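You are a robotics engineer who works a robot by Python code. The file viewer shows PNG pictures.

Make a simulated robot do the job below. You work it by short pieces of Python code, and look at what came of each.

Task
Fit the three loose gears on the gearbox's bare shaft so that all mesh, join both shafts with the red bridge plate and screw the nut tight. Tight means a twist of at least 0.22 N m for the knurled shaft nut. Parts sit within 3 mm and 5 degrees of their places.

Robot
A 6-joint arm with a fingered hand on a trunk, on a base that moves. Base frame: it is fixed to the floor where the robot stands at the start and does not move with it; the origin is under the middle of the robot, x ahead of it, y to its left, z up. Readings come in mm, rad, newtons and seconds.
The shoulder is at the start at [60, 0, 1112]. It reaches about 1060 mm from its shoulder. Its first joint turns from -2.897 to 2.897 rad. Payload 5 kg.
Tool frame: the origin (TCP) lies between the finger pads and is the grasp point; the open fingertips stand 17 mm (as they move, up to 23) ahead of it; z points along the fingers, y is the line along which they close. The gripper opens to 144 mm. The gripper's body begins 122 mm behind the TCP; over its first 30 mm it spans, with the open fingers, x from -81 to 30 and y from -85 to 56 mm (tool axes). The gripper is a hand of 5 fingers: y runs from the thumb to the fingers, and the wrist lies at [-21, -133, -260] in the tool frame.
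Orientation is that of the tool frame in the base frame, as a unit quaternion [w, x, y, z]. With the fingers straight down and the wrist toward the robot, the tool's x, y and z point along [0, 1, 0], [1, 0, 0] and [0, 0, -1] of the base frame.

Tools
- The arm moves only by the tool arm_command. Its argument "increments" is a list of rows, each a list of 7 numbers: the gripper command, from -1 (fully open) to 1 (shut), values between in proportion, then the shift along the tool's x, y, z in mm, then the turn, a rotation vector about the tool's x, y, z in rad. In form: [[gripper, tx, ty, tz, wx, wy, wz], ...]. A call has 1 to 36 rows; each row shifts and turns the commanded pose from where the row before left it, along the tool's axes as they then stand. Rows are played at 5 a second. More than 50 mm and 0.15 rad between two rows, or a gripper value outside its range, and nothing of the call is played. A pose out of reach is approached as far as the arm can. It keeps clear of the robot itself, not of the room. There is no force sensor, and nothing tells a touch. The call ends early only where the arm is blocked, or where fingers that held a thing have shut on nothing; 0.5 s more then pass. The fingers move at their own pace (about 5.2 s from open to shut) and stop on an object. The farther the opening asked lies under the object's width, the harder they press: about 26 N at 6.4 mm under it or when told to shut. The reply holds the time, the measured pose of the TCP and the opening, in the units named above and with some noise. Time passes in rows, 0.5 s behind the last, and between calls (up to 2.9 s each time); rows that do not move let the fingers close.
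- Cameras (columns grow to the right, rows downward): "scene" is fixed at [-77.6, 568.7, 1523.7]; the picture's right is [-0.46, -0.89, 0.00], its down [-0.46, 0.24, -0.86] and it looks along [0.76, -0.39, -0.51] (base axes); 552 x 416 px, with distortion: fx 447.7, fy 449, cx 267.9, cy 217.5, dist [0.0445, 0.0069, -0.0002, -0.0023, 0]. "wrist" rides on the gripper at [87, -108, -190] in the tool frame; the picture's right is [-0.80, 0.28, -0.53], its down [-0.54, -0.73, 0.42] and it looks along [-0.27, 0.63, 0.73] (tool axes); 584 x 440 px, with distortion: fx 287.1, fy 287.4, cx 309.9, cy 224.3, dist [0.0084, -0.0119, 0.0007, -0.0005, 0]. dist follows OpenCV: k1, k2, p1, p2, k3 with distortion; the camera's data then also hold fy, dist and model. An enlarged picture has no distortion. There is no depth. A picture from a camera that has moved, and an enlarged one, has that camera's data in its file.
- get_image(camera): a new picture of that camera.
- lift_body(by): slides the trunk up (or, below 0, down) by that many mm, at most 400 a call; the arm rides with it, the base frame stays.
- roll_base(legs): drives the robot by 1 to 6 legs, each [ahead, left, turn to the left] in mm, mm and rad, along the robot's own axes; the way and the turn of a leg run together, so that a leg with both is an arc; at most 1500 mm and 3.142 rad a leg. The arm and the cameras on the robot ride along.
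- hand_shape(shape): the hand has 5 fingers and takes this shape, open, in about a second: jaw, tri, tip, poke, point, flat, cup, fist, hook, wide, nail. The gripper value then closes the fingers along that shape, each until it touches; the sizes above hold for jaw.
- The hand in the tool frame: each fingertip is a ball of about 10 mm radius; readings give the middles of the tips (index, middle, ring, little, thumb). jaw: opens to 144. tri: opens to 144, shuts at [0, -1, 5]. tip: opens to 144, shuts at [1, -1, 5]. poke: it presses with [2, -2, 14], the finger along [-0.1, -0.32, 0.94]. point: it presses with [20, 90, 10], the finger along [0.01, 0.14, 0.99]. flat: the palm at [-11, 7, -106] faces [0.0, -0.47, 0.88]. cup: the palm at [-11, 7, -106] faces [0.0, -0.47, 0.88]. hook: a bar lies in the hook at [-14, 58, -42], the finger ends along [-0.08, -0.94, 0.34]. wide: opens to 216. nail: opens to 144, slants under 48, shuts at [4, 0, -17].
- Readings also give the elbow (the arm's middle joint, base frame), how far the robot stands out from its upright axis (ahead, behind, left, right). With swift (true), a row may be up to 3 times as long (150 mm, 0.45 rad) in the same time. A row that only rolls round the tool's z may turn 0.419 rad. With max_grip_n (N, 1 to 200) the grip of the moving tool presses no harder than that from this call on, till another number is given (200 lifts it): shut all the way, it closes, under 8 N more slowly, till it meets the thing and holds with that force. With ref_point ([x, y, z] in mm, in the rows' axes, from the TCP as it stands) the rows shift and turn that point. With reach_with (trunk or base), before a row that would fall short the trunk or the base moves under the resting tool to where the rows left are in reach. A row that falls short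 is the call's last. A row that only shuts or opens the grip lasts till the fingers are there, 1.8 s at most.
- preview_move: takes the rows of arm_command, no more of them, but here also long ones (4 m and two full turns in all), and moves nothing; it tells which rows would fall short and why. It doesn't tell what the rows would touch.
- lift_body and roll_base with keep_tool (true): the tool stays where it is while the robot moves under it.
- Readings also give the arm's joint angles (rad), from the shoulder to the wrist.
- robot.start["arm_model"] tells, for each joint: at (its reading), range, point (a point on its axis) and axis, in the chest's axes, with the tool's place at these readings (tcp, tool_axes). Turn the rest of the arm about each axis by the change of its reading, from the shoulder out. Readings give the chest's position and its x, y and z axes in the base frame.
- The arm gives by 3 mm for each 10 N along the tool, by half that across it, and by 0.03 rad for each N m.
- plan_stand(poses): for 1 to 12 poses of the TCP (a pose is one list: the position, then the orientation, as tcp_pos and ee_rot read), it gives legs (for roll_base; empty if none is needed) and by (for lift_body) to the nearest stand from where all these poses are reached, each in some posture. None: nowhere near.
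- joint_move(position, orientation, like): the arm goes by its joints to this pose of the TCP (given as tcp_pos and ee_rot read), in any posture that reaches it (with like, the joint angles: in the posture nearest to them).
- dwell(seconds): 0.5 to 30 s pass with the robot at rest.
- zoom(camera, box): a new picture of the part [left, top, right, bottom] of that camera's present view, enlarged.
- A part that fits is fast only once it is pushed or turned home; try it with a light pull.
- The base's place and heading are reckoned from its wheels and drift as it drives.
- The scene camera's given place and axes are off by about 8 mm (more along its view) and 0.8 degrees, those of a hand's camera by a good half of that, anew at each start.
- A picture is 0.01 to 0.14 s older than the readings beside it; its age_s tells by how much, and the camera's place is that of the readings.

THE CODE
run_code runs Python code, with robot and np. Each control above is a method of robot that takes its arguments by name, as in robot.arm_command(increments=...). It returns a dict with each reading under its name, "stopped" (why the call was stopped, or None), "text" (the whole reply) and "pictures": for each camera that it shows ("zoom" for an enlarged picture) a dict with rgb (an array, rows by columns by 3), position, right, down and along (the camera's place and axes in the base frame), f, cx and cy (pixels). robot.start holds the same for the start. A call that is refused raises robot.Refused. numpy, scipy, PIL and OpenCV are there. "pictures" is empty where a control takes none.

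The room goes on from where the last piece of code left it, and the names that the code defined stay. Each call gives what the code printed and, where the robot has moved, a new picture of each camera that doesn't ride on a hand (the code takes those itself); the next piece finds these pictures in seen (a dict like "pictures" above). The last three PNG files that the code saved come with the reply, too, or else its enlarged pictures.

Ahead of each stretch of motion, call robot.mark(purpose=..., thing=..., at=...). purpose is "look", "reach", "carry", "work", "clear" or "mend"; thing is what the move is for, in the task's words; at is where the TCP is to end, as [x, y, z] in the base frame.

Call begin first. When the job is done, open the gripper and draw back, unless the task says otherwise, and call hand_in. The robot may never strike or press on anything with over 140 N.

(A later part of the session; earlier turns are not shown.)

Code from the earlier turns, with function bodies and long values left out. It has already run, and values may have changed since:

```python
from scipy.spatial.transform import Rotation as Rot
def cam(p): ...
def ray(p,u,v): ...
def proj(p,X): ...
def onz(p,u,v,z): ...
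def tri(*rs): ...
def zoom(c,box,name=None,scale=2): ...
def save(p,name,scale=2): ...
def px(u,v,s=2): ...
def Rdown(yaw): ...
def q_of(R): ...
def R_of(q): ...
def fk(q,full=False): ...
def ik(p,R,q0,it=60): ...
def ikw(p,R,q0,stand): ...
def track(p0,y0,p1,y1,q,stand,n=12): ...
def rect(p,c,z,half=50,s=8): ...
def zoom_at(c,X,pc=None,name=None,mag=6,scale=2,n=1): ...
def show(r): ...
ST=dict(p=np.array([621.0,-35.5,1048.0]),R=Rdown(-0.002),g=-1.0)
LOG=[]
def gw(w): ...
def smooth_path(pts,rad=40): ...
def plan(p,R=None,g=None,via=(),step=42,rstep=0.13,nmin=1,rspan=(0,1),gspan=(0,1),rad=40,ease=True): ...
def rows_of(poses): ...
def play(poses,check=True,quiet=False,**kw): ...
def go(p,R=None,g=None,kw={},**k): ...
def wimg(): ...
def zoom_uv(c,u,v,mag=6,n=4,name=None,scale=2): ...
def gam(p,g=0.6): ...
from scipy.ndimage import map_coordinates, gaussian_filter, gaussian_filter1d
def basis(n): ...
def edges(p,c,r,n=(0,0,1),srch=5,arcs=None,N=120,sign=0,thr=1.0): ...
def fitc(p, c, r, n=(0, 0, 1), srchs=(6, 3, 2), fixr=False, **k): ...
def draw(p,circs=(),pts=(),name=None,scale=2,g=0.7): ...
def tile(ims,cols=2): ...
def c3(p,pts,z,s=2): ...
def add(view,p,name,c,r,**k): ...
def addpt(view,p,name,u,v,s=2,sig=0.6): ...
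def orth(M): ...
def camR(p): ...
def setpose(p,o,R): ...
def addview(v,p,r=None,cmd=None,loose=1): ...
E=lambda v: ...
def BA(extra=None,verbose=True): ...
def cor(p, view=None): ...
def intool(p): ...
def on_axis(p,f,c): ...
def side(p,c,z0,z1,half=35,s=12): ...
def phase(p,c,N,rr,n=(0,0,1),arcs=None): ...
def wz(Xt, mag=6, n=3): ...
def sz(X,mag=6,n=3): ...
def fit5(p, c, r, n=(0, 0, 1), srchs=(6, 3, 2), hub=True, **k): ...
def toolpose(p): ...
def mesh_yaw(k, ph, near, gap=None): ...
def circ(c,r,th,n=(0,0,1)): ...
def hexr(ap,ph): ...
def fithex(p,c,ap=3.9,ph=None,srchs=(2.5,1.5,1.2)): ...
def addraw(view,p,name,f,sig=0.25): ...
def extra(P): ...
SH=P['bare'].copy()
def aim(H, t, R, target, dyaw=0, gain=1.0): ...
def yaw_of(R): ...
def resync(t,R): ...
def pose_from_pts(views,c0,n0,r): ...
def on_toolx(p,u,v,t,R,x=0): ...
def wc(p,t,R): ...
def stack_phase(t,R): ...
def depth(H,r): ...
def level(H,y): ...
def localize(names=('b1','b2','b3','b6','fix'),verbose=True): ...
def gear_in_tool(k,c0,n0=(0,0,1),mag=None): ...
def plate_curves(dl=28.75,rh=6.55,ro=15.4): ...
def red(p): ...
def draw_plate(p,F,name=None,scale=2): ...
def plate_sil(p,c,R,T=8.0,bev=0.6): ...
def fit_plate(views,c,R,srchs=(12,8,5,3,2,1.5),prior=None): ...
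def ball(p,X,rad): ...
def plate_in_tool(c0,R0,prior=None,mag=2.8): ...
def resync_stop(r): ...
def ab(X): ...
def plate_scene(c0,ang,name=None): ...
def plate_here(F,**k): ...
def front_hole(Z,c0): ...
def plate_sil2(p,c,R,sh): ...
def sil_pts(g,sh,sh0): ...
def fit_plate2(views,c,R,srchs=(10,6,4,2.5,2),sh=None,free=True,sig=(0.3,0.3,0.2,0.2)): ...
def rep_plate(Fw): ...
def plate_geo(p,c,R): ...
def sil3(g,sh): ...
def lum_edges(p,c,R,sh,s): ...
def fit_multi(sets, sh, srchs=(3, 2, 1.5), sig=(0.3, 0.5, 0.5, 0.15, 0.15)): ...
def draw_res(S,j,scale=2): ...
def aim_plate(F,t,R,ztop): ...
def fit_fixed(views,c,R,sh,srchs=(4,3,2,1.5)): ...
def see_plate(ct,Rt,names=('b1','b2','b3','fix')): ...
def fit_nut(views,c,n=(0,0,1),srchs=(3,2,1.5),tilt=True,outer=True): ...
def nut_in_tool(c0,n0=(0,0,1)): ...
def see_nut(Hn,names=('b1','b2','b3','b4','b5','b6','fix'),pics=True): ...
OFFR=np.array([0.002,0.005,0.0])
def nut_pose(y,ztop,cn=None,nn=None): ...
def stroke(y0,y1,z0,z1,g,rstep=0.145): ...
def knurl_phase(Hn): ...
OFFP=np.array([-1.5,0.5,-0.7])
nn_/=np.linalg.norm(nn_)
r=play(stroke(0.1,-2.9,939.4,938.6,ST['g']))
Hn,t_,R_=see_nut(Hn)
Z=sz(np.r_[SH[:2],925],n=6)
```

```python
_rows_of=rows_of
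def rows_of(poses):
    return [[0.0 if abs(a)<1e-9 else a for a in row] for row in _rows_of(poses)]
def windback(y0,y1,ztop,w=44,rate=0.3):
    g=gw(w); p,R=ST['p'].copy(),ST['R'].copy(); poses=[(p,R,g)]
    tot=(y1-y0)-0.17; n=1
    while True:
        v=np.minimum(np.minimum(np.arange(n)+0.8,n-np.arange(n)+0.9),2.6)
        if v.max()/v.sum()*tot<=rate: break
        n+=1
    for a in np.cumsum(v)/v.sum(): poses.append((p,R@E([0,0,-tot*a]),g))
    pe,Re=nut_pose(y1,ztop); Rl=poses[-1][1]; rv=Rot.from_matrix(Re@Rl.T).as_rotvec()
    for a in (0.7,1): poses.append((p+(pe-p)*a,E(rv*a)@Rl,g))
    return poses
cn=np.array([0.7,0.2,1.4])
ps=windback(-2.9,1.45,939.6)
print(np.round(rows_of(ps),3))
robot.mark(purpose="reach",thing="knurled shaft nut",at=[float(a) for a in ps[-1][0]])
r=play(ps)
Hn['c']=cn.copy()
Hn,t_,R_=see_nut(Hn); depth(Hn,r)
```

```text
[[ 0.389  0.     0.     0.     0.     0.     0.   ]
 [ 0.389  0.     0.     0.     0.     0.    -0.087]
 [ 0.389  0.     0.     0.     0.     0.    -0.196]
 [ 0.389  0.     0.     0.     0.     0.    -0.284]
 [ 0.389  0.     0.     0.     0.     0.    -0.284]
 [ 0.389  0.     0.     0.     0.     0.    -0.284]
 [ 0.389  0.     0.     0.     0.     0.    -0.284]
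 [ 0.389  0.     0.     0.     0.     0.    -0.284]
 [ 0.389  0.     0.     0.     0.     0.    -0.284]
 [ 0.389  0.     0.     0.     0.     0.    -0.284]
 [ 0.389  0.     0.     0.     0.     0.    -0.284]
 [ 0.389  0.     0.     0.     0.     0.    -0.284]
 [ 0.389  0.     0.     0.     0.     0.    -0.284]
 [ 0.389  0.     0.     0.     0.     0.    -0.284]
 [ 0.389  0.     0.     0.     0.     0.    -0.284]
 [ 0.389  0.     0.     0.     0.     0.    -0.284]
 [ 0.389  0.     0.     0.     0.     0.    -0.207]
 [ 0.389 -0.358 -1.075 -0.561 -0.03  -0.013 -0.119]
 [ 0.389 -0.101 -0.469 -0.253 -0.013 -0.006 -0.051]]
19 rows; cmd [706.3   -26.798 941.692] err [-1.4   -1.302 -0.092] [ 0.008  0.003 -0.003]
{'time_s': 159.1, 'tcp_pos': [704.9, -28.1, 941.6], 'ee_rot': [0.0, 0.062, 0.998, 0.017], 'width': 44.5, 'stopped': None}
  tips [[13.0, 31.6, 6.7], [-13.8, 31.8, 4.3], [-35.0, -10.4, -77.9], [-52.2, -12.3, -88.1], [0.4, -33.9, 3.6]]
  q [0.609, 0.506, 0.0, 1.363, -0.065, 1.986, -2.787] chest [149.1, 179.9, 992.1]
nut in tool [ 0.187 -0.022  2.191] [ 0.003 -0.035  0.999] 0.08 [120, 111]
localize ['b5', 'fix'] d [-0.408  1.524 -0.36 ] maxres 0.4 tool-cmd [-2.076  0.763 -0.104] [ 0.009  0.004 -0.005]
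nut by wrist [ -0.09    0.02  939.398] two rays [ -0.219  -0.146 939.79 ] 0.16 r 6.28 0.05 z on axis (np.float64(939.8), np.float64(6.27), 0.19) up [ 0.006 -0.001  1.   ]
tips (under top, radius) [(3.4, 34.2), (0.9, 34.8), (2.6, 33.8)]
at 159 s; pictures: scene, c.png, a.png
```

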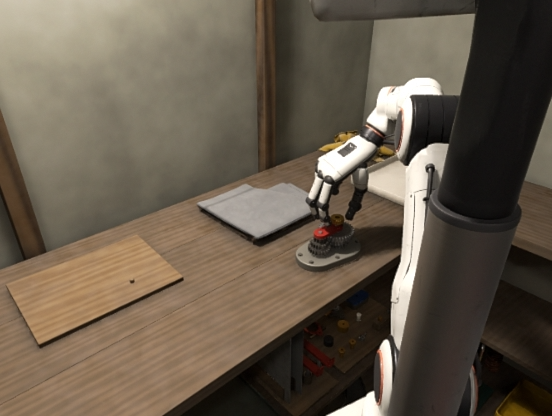

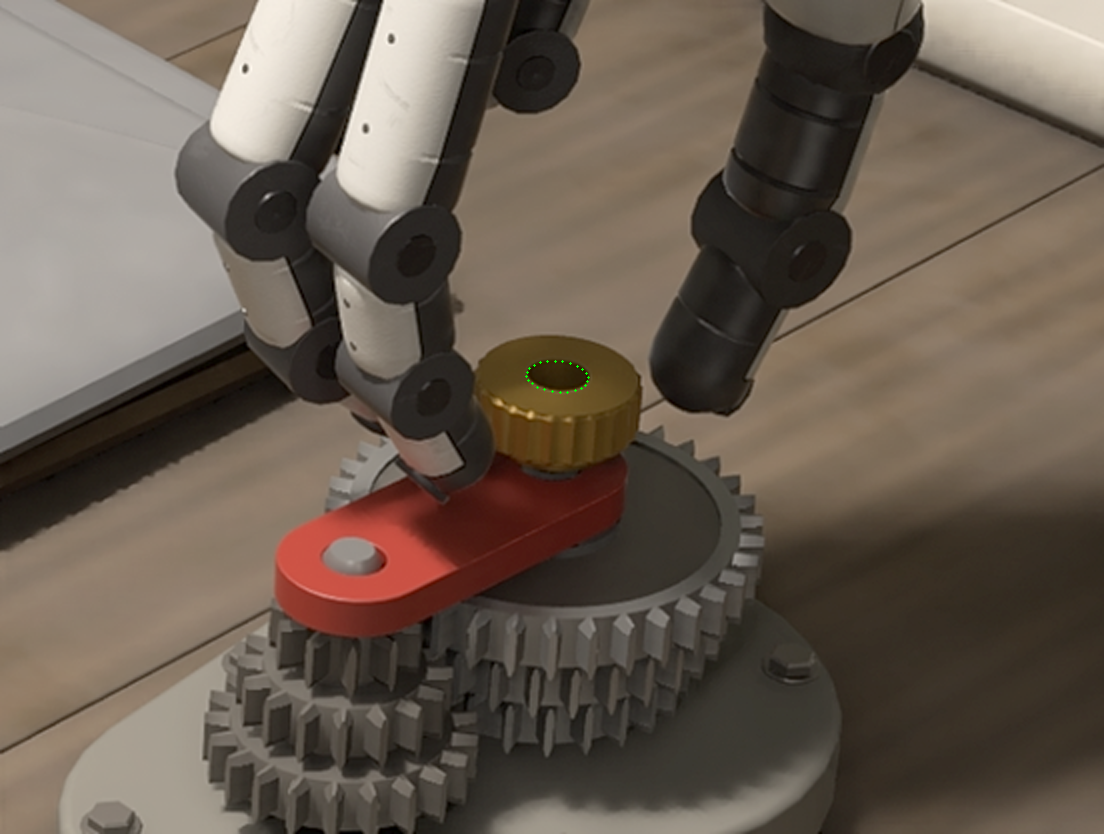

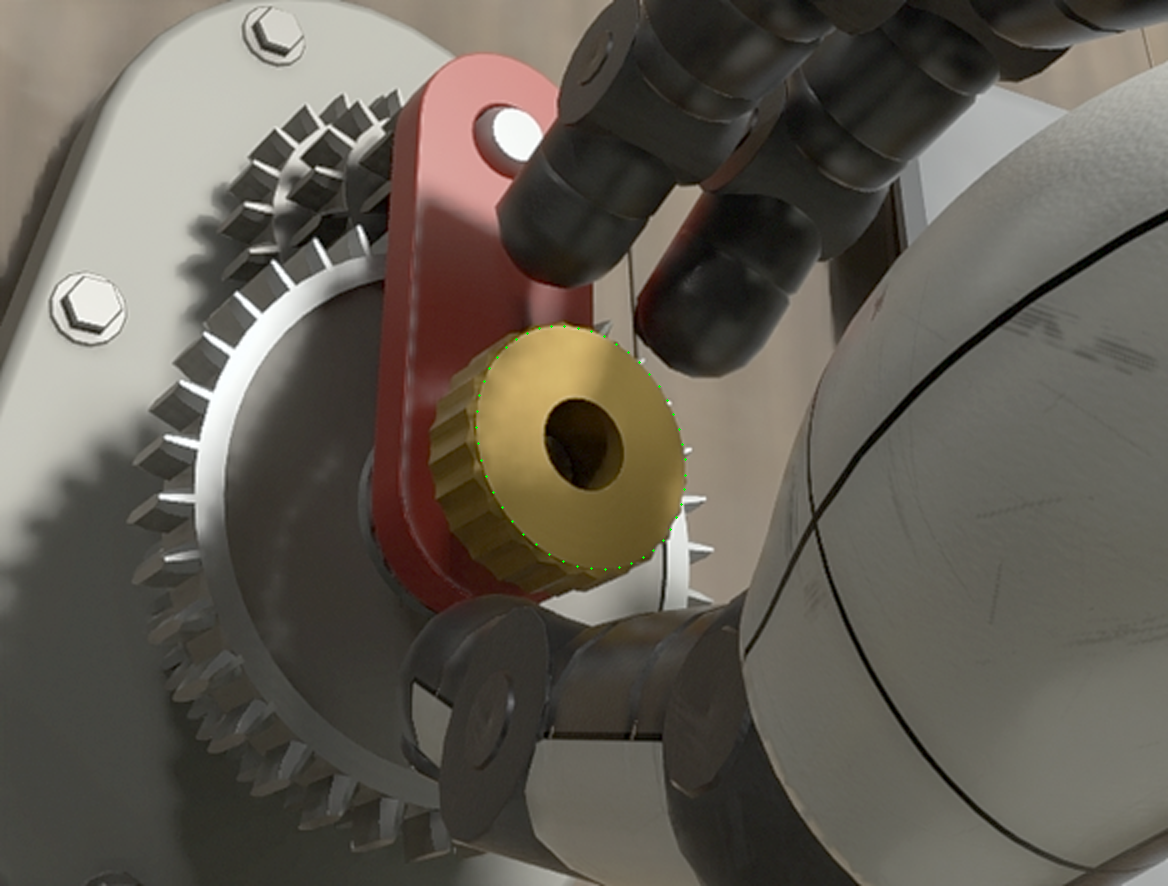

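```python
g=gw(20)
p0,R0_=nut_pose(1.45,938.4)
ps=[(p0,R0_,gw(38)),(p0,R0_,g)]+stroke(1.45,-3.2,938.4,936.8,g,rstep=0.147)
print(len(ps))
robot.mark(purpose="work",thing="knurled shaft nut",at=[float(a) for a in ps[-1][0]])
r=play(ps,max_grip_n=13)
Hn,t_,R_=see_nut(Hn); depth(Hn,r)
```

```text
35
35 rows; cmd [705.91  -25.787 938.892] err [-1.51  -1.213  1.808] [-0.01   0.003 -0.005]
{'time_s': 167.4, 'tcp_pos': [704.4, -27.0, 940.7], 'ee_rot': [-0.014, -0.684, 0.729, 0.004], 'width': 23.9, 'stopped': None}
  tips [[12.3, 20.2, 5.0], [-11.5, 20.9, 5.3], [-35.3, -5.8, -92.9], [-51.7, -8.2, -100.7], [-0.6, -25.0, 4.2]]
  q [0.29, 0.681, 0.0, 1.093, -1.33, 2.712, 1.738] chest [149.5, 178.0, 991.9]
nut in tool [-0.775 -0.822  1.867] [-0.014 -0.027  1.   ] 0.08 [120, 89]
localize ['b4', 'b5', 'b6'] d [-0.624  1.656  0.126] maxres 2.9 tool-cmd [-2.621 -0.804  0.769] [-0.01   0.002 -0.005]
nut by wrist [ -0.019   0.081 937.763] two rays [  0.223  -0.274 938.298] 0.23 r 6.3 0.07 z on axis (np.float64(938.5), np.float64(6.29), 0.2) up [-0.002  0.001  1.   ]
tips (under top, radius) [(2.4, 24.8), (3.0, 24.3), (3.0, 24.1)]
at 167 s; pictures: scene, c.png, a.png
```

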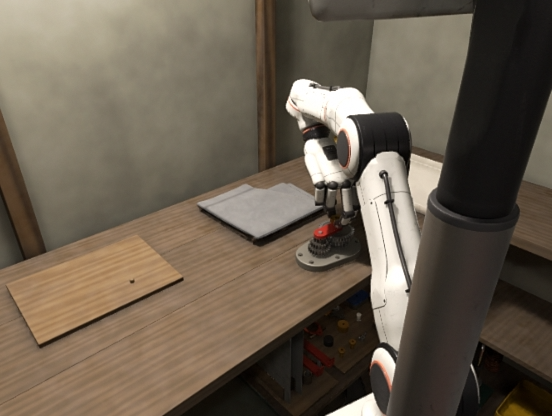

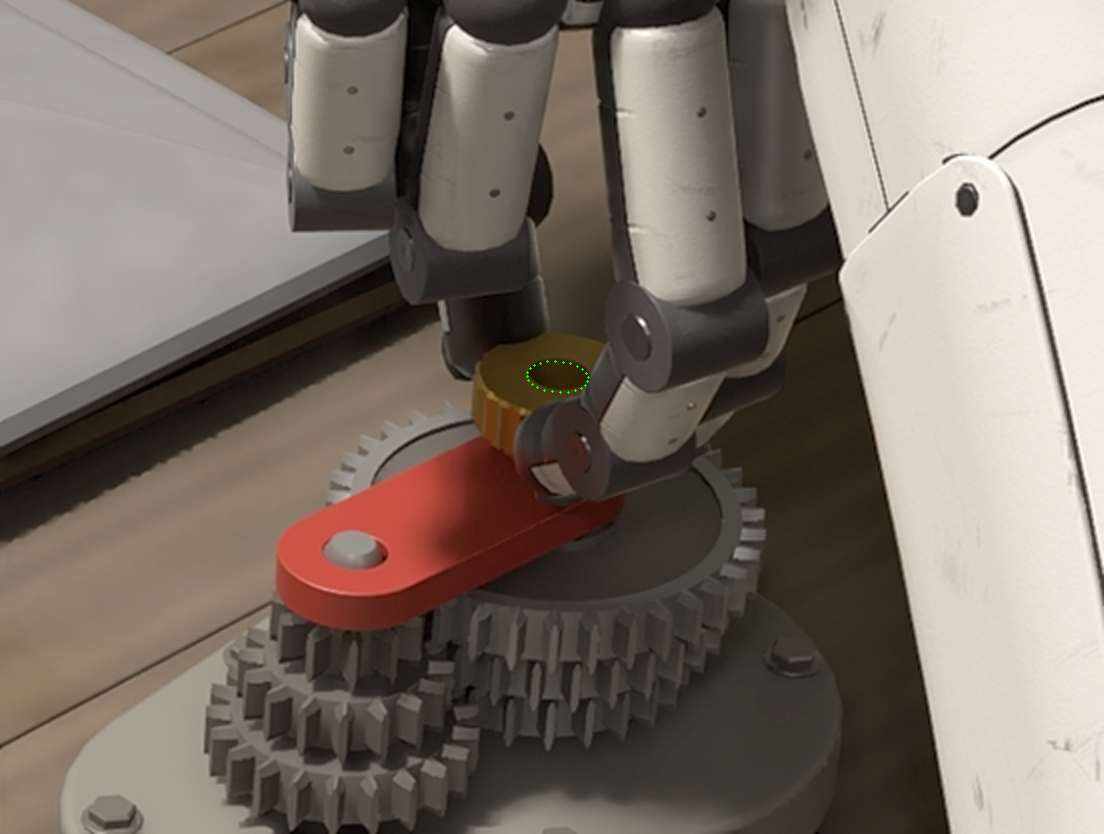

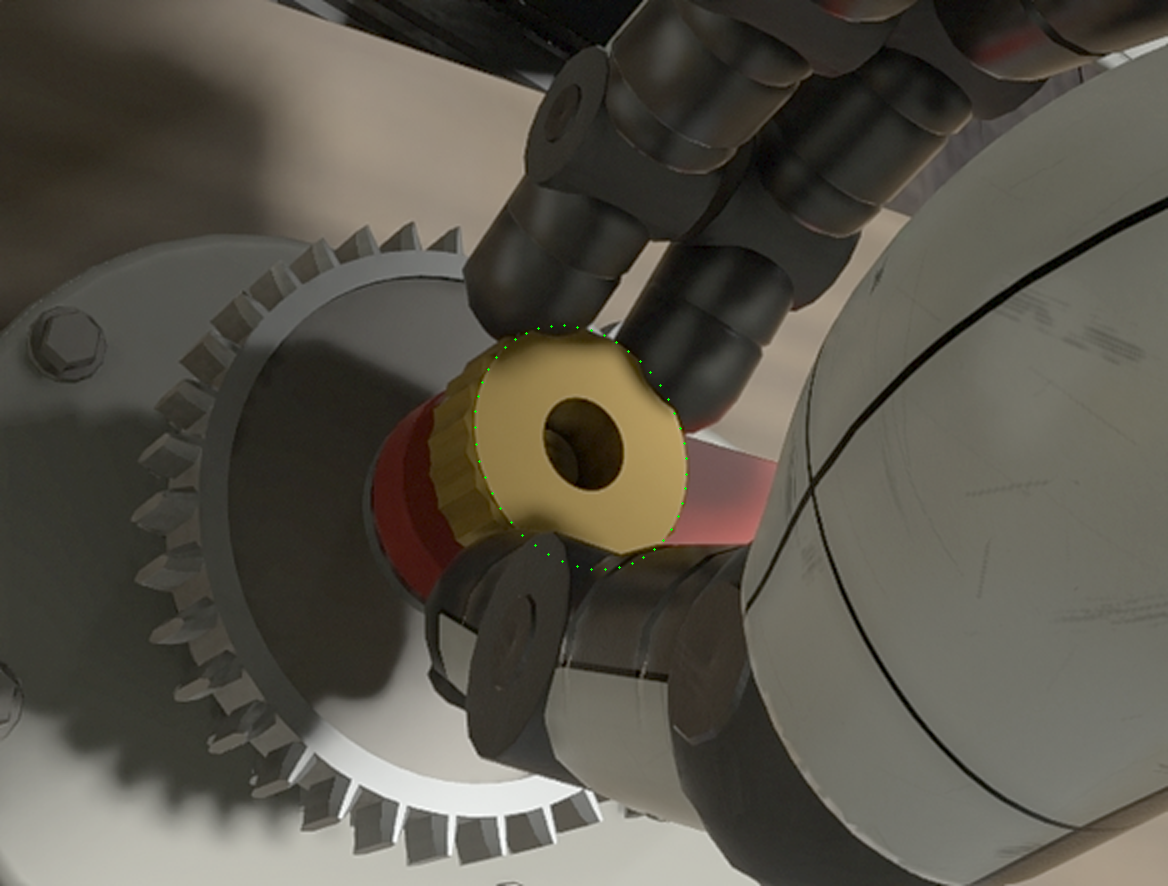

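```python
cn=np.array([0.3,0.0,1.4])
def nut_z(z):
    c=np.r_[SH[:2],z]; Z=sz(c-[0,0,10],n=6); f=fitc(Z,c,6.31,srchs=(6,3,2),sign=1); return on_axis(Z,f,SH),Z
def cycle(yfrom,z,y0=1.45,y1=-3.2,pre=1.3,gn=13):
    ps=windback(yfrom,y0,z-0.8)
    robot.mark(purpose="reach",thing="knurled shaft nut",at=[float(a) for a in ps[-1][0]])
    r=play(ps); assert not r['stopped']
    print('nut z',nut_z(z)[0])
    g=gw(20); p0,R0_=nut_pose(y0,z-pre)
    ps=[(p0,R0_,gw(38)),(p0,R0_,g)]+stroke(y0,y1,z-pre,z-pre-1.75*(y0-y1)/6.283,g,rstep=0.147)
    robot.mark(purpose="work",thing="knurled shaft nut",at=[float(a) for a in ps[-1][0]])
    return play(ps,max_grip_n=gn)
r=cycle(-3.2,938.4)
Hn,t_,R_=see_nut(Hn); depth(Hn,r)
```

```text
20 rows; cmd [705.927 -26.551 939.699] err [-3.227 -1.449  2.401] [ 0.004 -0.    -0.005]
{'time_s': 173.3, 'tcp_pos': [702.7, -28.0, 942.1], 'ee_rot': [0.002, 0.063, 0.998, 0.015], 'width': 43.5, 'stopped': None}
  tips [[13.6, 32.0, 5.5], [-12.2, 32.3, 5.8], [-34.7, -10.7, -79.1], [-51.9, -11.2, -89.0], [0.1, -33.4, 3.8]]
  q [0.609, 0.501, 0.0, 1.372, -0.061, 1.976, -2.786] chest [149.1, 179.5, 991.5]
nut z (np.float64(938.51), np.float64(6.27), 0.23)
35 rows; cmd [705.687 -26.174 937.903] err [-1.287 -0.426  2.897] [-0.007  0.003 -0.001]
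{'time_s': 181.4, 'tcp_pos': [704.4, -26.6, 940.8], 'ee_rot': [-0.013, -0.686, 0.728, 0.005], 'width': 27.7, 'stopped': None}
  tips [[12.4, 21.0, 4.2], [-13.0, 22.7, 5.0], [-34.5, -6.5, -93.1], [-51.0, -7.5, -99.3], [-1.7, -24.6, 4.4]]
  q [0.29, 0.684, 0.0, 1.082, -1.347, 2.733, 1.71] chest [149.6, 179.4, 992.8]
nut in tool [-0.758  0.085  4.086] [-0.009 -0.03   1.   ] 0.07 [120, 89]
localize ['b5', 'b6'] d [-2.005  0.955 -0.597] maxres 0.35 tool-cmd [-1.299 -0.301  3.011] [-0.005  0.005 -0.001]
nut by wrist [  0.101   0.227 936.826] two rays [  0.376   0.099 937.215] 0.16 r 5.75 0.32 z on axis (np.float64(937.36), np.float64(5.74), 0.38) up [-0.002  0.001  1.   ]
tips (under top, radius) [(-0.6, 24.7), (0.3, 25.7), (1.1, 24.7)]
at 181 s; pictures: scene, c.png, a.png
```

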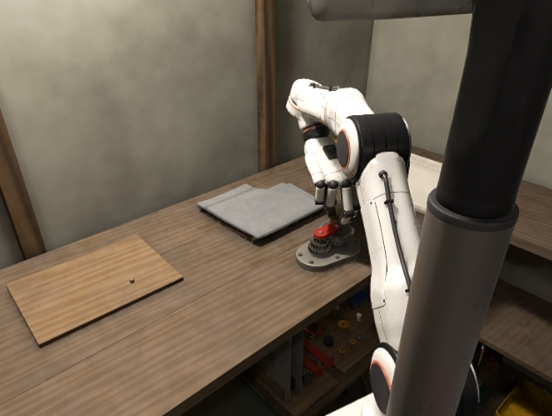

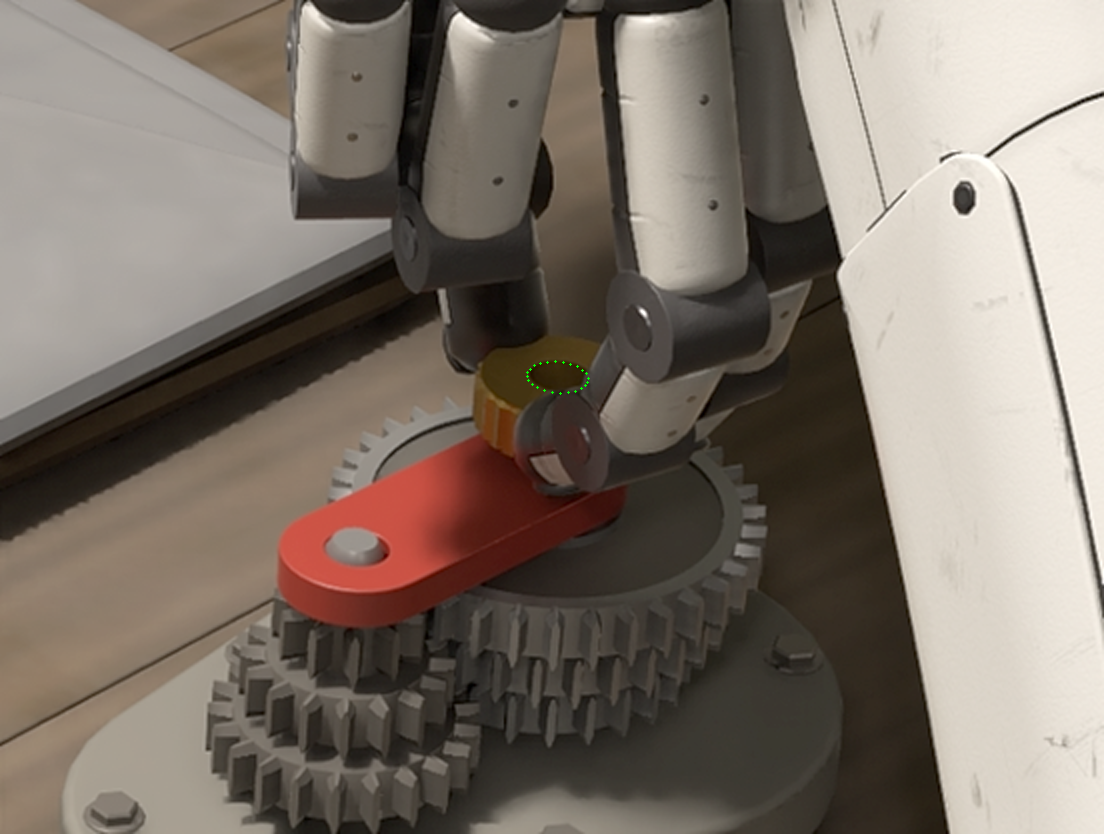

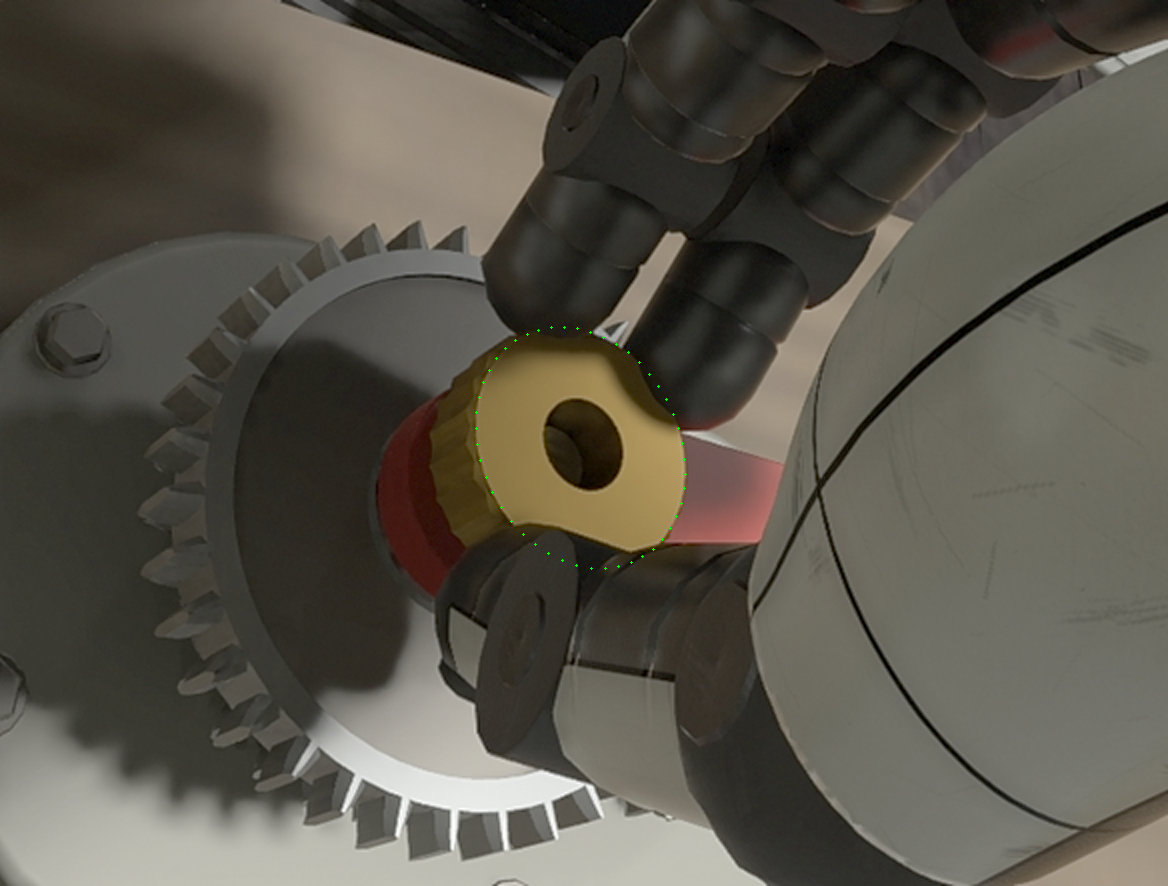

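```python
ps=windback(-3.2,1.45,935.3)
robot.mark(purpose="reach",thing="knurled shaft nut",at=[float(a) for a in ps[-1][0]])
r=play(ps)
Hn,t_,R_=see_nut(Hn); depth(Hn,r)
```

```text
20 rows; cmd [705.927 -26.551 937.399] err [-1.327 -1.449  3.601] [ 0.002 -0.    -0.003]
{'time_s': 187.2, 'tcp_pos': [704.6, -28.0, 941.0], 'ee_rot': [0.002, 0.062, 0.998, 0.014], 'width': 43.5, 'stopped': None}
  tips [[11.5, 31.1, 6.0], [-11.6, 32.0, 5.4], [-35.0, -9.6, -78.8], [-51.0, -11.7, -88.4], [-0.1, -33.8, 4.8]]
  q [0.609, 0.504, 0.0, 1.368, -0.061, 1.976, -2.789] chest [148.9, 178.3, 990.6]
nut in tool [0.106 0.696 2.816] [ 0.005 -0.031  0.999] 0.14 [120, 111]
localize ['b2', 'b3', 'b5'] d [-0.079  1.696 -0.289] maxres 1.38 tool-cmd [-1.45  -0.082  1.323] [ 0.006  0.001 -0.001]
nut by wrist [  0.34    0.137 935.93 ] two rays [ -0.054  -0.342 936.974] 0.33 r 6.28 0.04 z on axis (np.float64(937.2), np.float64(6.27), 0.18) up [ 0.004 -0.002  1.   ]
tips (under top, radius) [(2.3, 32.5), (1.5, 33.5), (3.1, 34.4)]
at 187 s; pictures: scene, c.png, a.png
```

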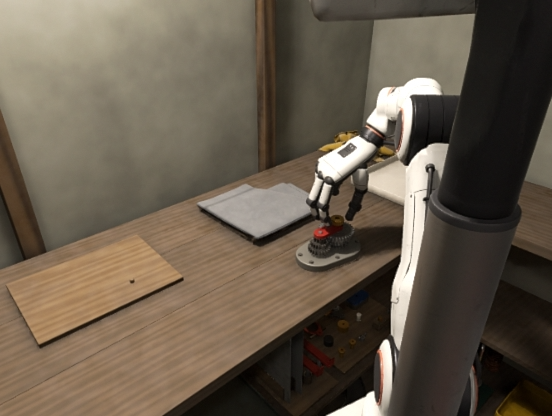

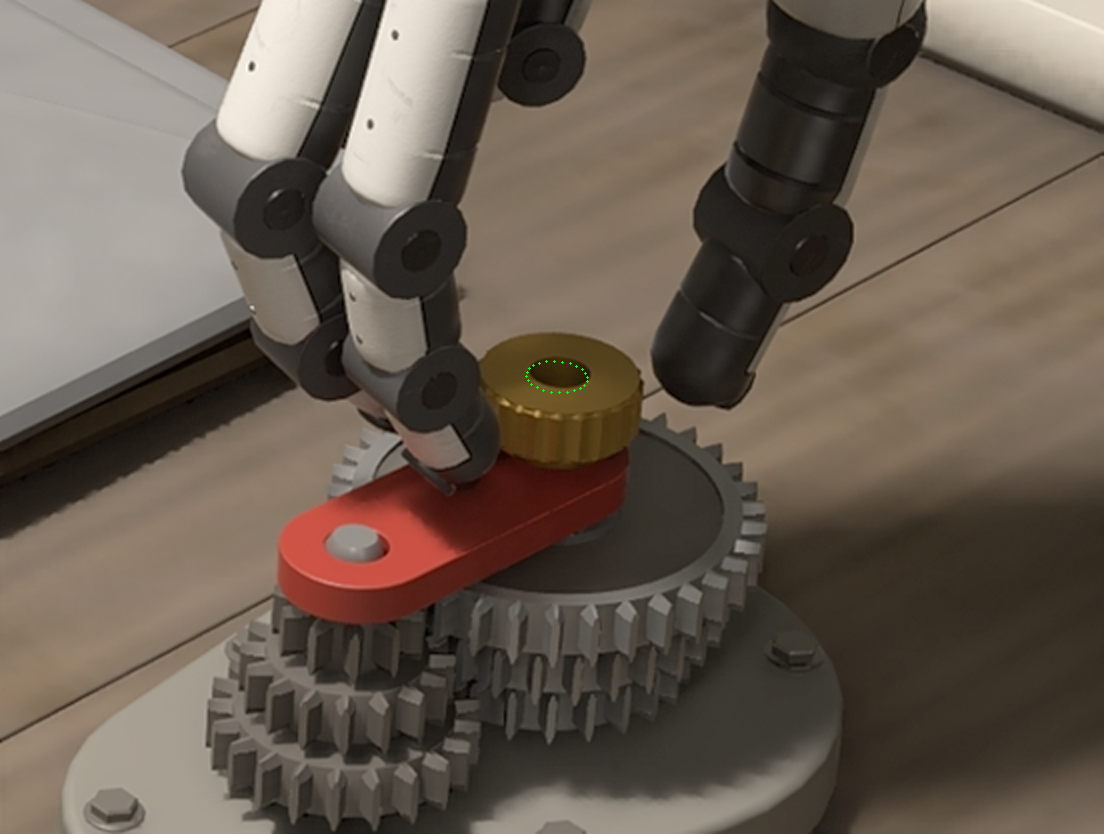

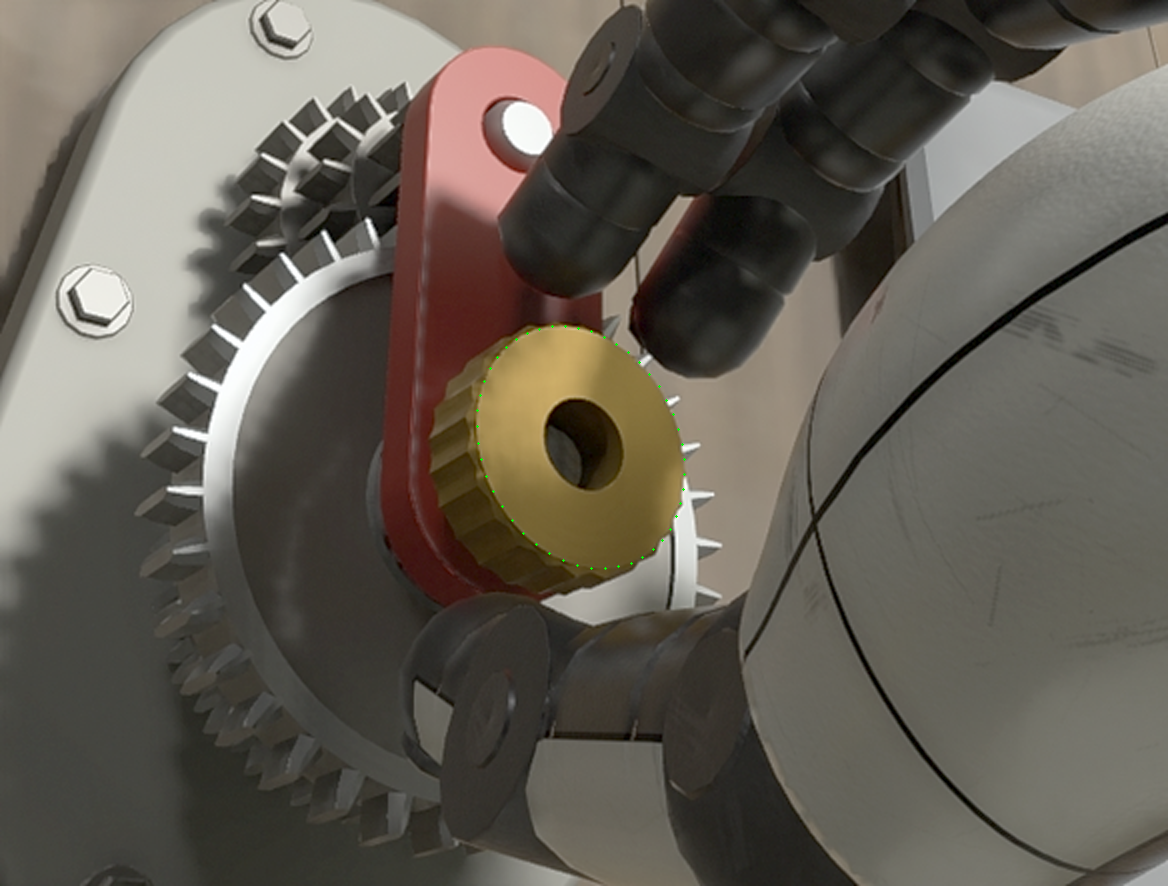

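```python
ST['p']=ST['p']+[0,-0.3,2.3]
def turn(y0,y1,z0,z1,gn=13):
    g=gw(20); p0,R0_=nut_pose(y0,z0)
    ps=[(p0,R0_,gw(38)),(p0,R0_,g)]+stroke(y0,y1,z0,z1,g,rstep=0.147)
    robot.mark(purpose="work",thing="knurled shaft nut",at=[float(a) for a in ps[-1][0]])
    return play(ps,max_grip_n=gn)
r=turn(1.45,-3.2,936.0,934.7)
Hn['c']=cn.copy(); Hn,t_,R_=see_nut(Hn); depth(Hn,r)
```

```text
35 rows; cmd [705.687 -26.174 936.799] err [-1.887  0.574  3.501] [-0.006 -0.002 -0.005]
{'time_s': 195.4, 'tcp_pos': [703.8, -25.6, 940.3], 'ee_rot': [-0.011, -0.684, 0.729, 0.004], 'width': 25.6, 'stopped': None}
  tips [[11.6, 21.2, 6.5], [-13.0, 20.0, 4.3], [-35.9, -6.2, -92.9], [-51.9, -7.5, -99.9], [-0.9, -25.5, 4.5]]
  q [0.29, 0.679, 0.0, 1.096, -1.312, 2.698, 1.751] chest [148.5, 179.3, 992.7]
nut in tool [ 0.308 -0.738  2.936] [-0.012 -0.023  1.   ] 0.09 [120, 89]
localize ['b5', 'b6'] d [-1.19   1.04  -1.579] maxres 0.28 tool-cmd [-2.374  0.71   1.371] [-0.006 -0.002 -0.004]
nut by wrist [ -0.163   0.13  935.223] two rays [  0.203  -0.248 935.915] 0.1 r 6.2 0.09 z on axis (np.float64(936.1), np.float64(6.19), 0.13) up [-0.003 -0.001  1.   ]
tips (under top, radius) [(2.9, 24.8), (1.0, 24.7), (2.1, 24.7)]
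at 195 s; pictures: scene, c.png, a.png
```

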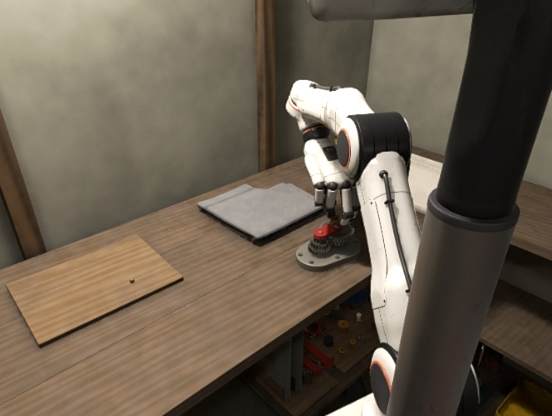

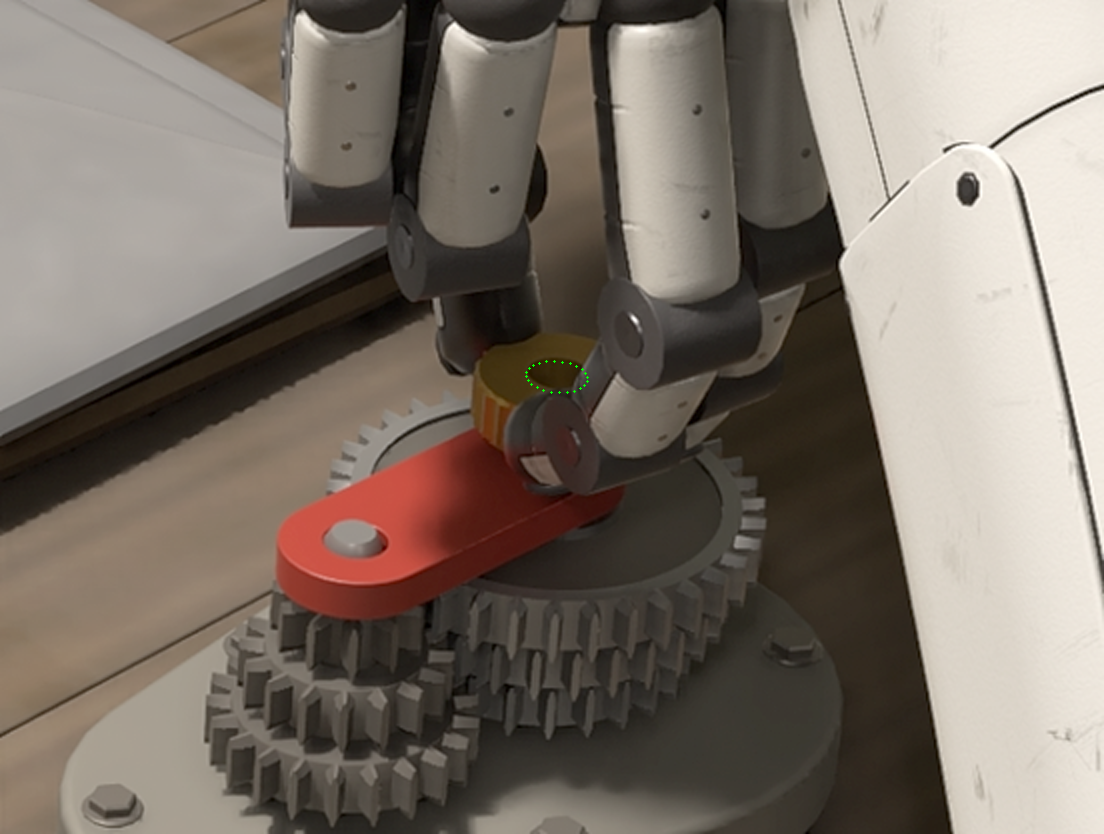

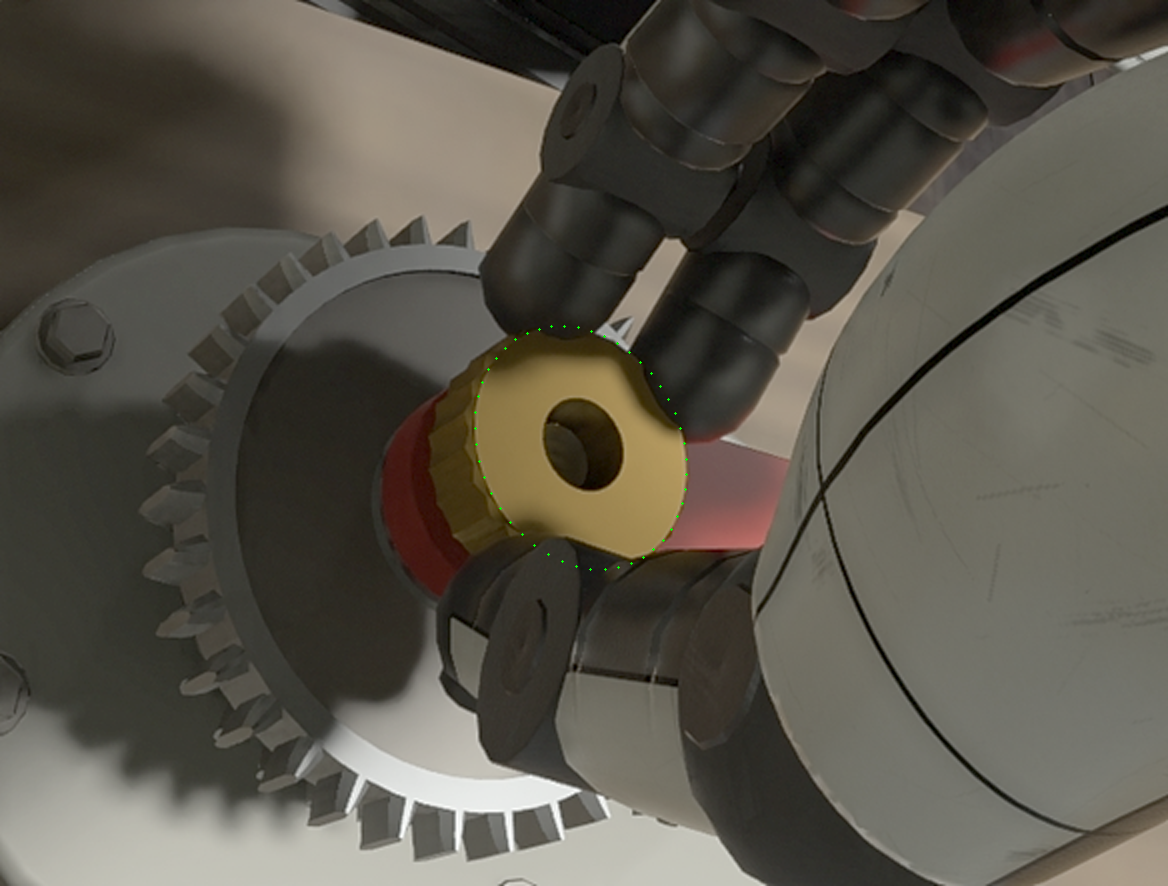

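```python
ps=windback(-3.2,1.45,934.8)
robot.mark(purpose="reach",thing="knurled shaft nut",at=[float(a) for a in ps[-1][0]])
r=play(ps)
Hn,t_,R_=see_nut(Hn); depth(Hn,r)
```

```text
20 rows; cmd [705.927 -26.551 936.899] err [-2.327 -1.049  3.201] [-0.     0.002  0.001]
{'time_s': 201.2, 'tcp_pos': [703.6, -27.6, 940.1], 'ee_rot': [0.001, 0.06, 0.998, 0.013], 'width': 42.6, 'stopped': None}
  tips [[11.3, 32.3, 6.0], [-12.2, 32.4, 5.4], [-34.1, -9.7, -79.3], [-51.0, -12.1, -87.9], [-0.1, -33.3, 4.5]]
  q [0.609, 0.504, 0.0, 1.37, -0.065, 1.974, -2.789] chest [149.3, 180.6, 992.0]
nut in tool [-0.607  0.884  3.046] [ 0.003 -0.028  1.   ] 0.15 [120, 113]
localize ['b2', 'b3', 'b5'] d [ 0.903  1.669 -0.502] maxres 1.55 tool-cmd [-2.218 -0.207  0.852] [0.003 0.002 0.002]
nut by wrist [  0.296   0.112 934.731] two rays [ -0.1    -0.364 935.769] 0.32 r 6.29 0.05 z on axis (np.float64(935.98), np.float64(6.27), 0.24) up [ 0.003 -0.002  1.   ]
tips (under top, radius) [(2.1, 33.7), (1.4, 33.6), (2.4, 34.1)]
at 201 s; pictures: scene, c.png, a.png
```

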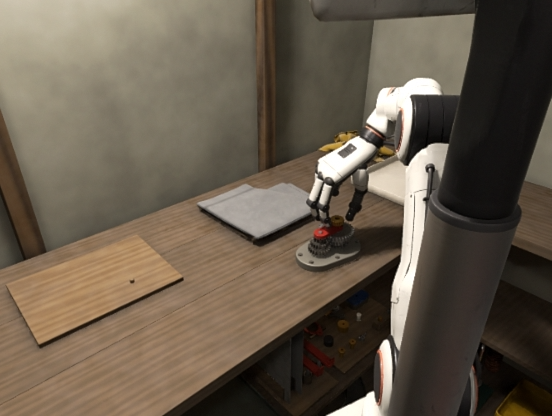

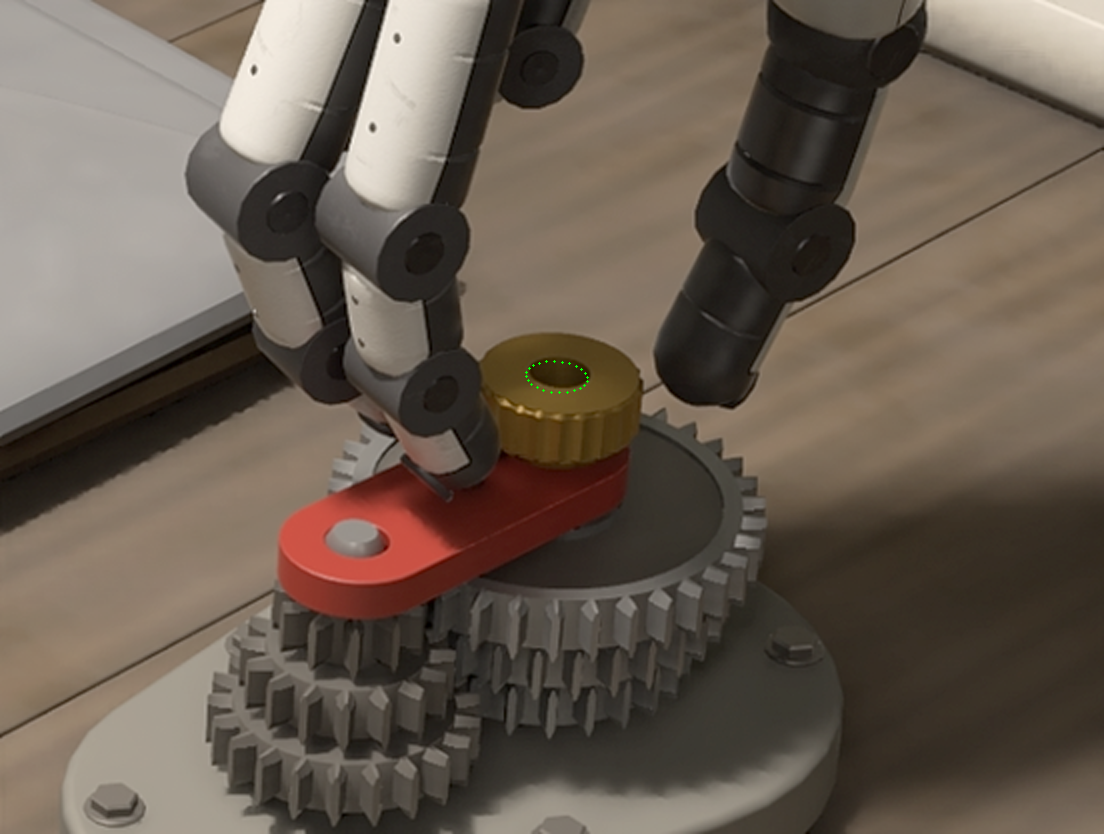

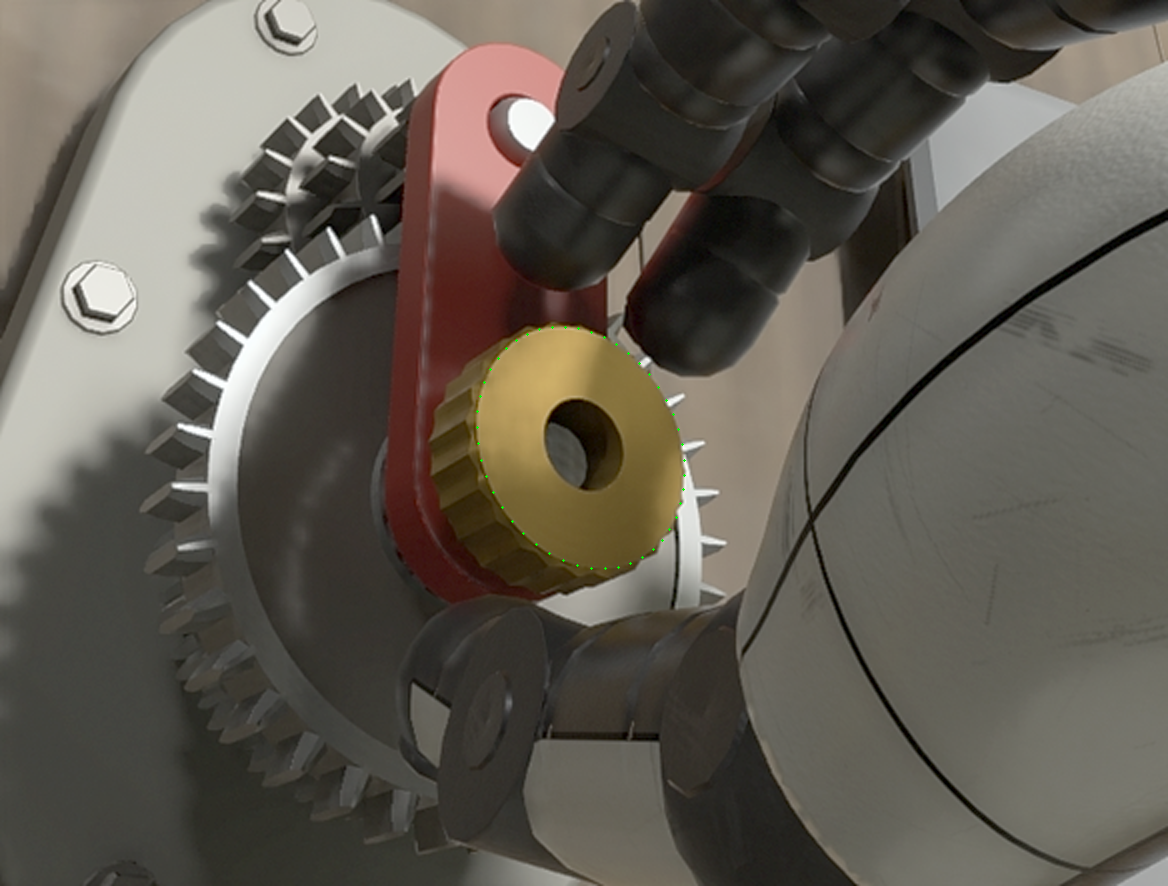

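```python
ST['p']=ST['p']+[-0.6,-0.5,1.8]
r=turn(1.45,-3.2,935.0,933.7)
Hn['c']=cn+[0,0,1]; Hn,t_,R_=see_nut(Hn); depth(Hn,r)
```

```text
35 rows; cmd [705.687 -26.174 935.799] err [-1.587 -1.826  2.001] [-0.009  0.001  0.001]
{'time_s': 209.4, 'tcp_pos': [704.1, -28.0, 937.8], 'ee_rot': [-0.013, -0.686, 0.727, 0.004], 'width': 26.8, 'stopped': None}
  tips [[12.1, 19.7, 5.1], [-12.1, 22.0, 5.1], [-36.5, -5.9, -91.7], [-51.3, -8.5, -100.2], [-1.0, -25.6, 3.7]]
  q [0.288, 0.682, 0.0, 1.098, -1.311, 2.688, 1.754] chest [149.7, 181.1, 992.0]
nut in tool [-0.506 -0.414  2.426] [-0.014 -0.024  1.   ] 0.11 [120, 92]
localize ['b5', 'b6'] d [-1.629  0.279 -0.839] maxres 0.34 tool-cmd [-2.01  -0.111  0.629] [-0.009  0.001  0.001]
nut by wrist [ -0.07    0.143 933.986] two rays [  0.163  -0.24  934.535] 0.29 r 6.31 0.07 z on axis (np.float64(934.69), np.float64(6.3), 0.24) up [-0.    -0.001  1.   ]
tips (under top, radius) [(2.0, 23.8), (2.3, 25.3), (1.9, 25.2)]
at 209 s; pictures: scene, c.png, a.png
```

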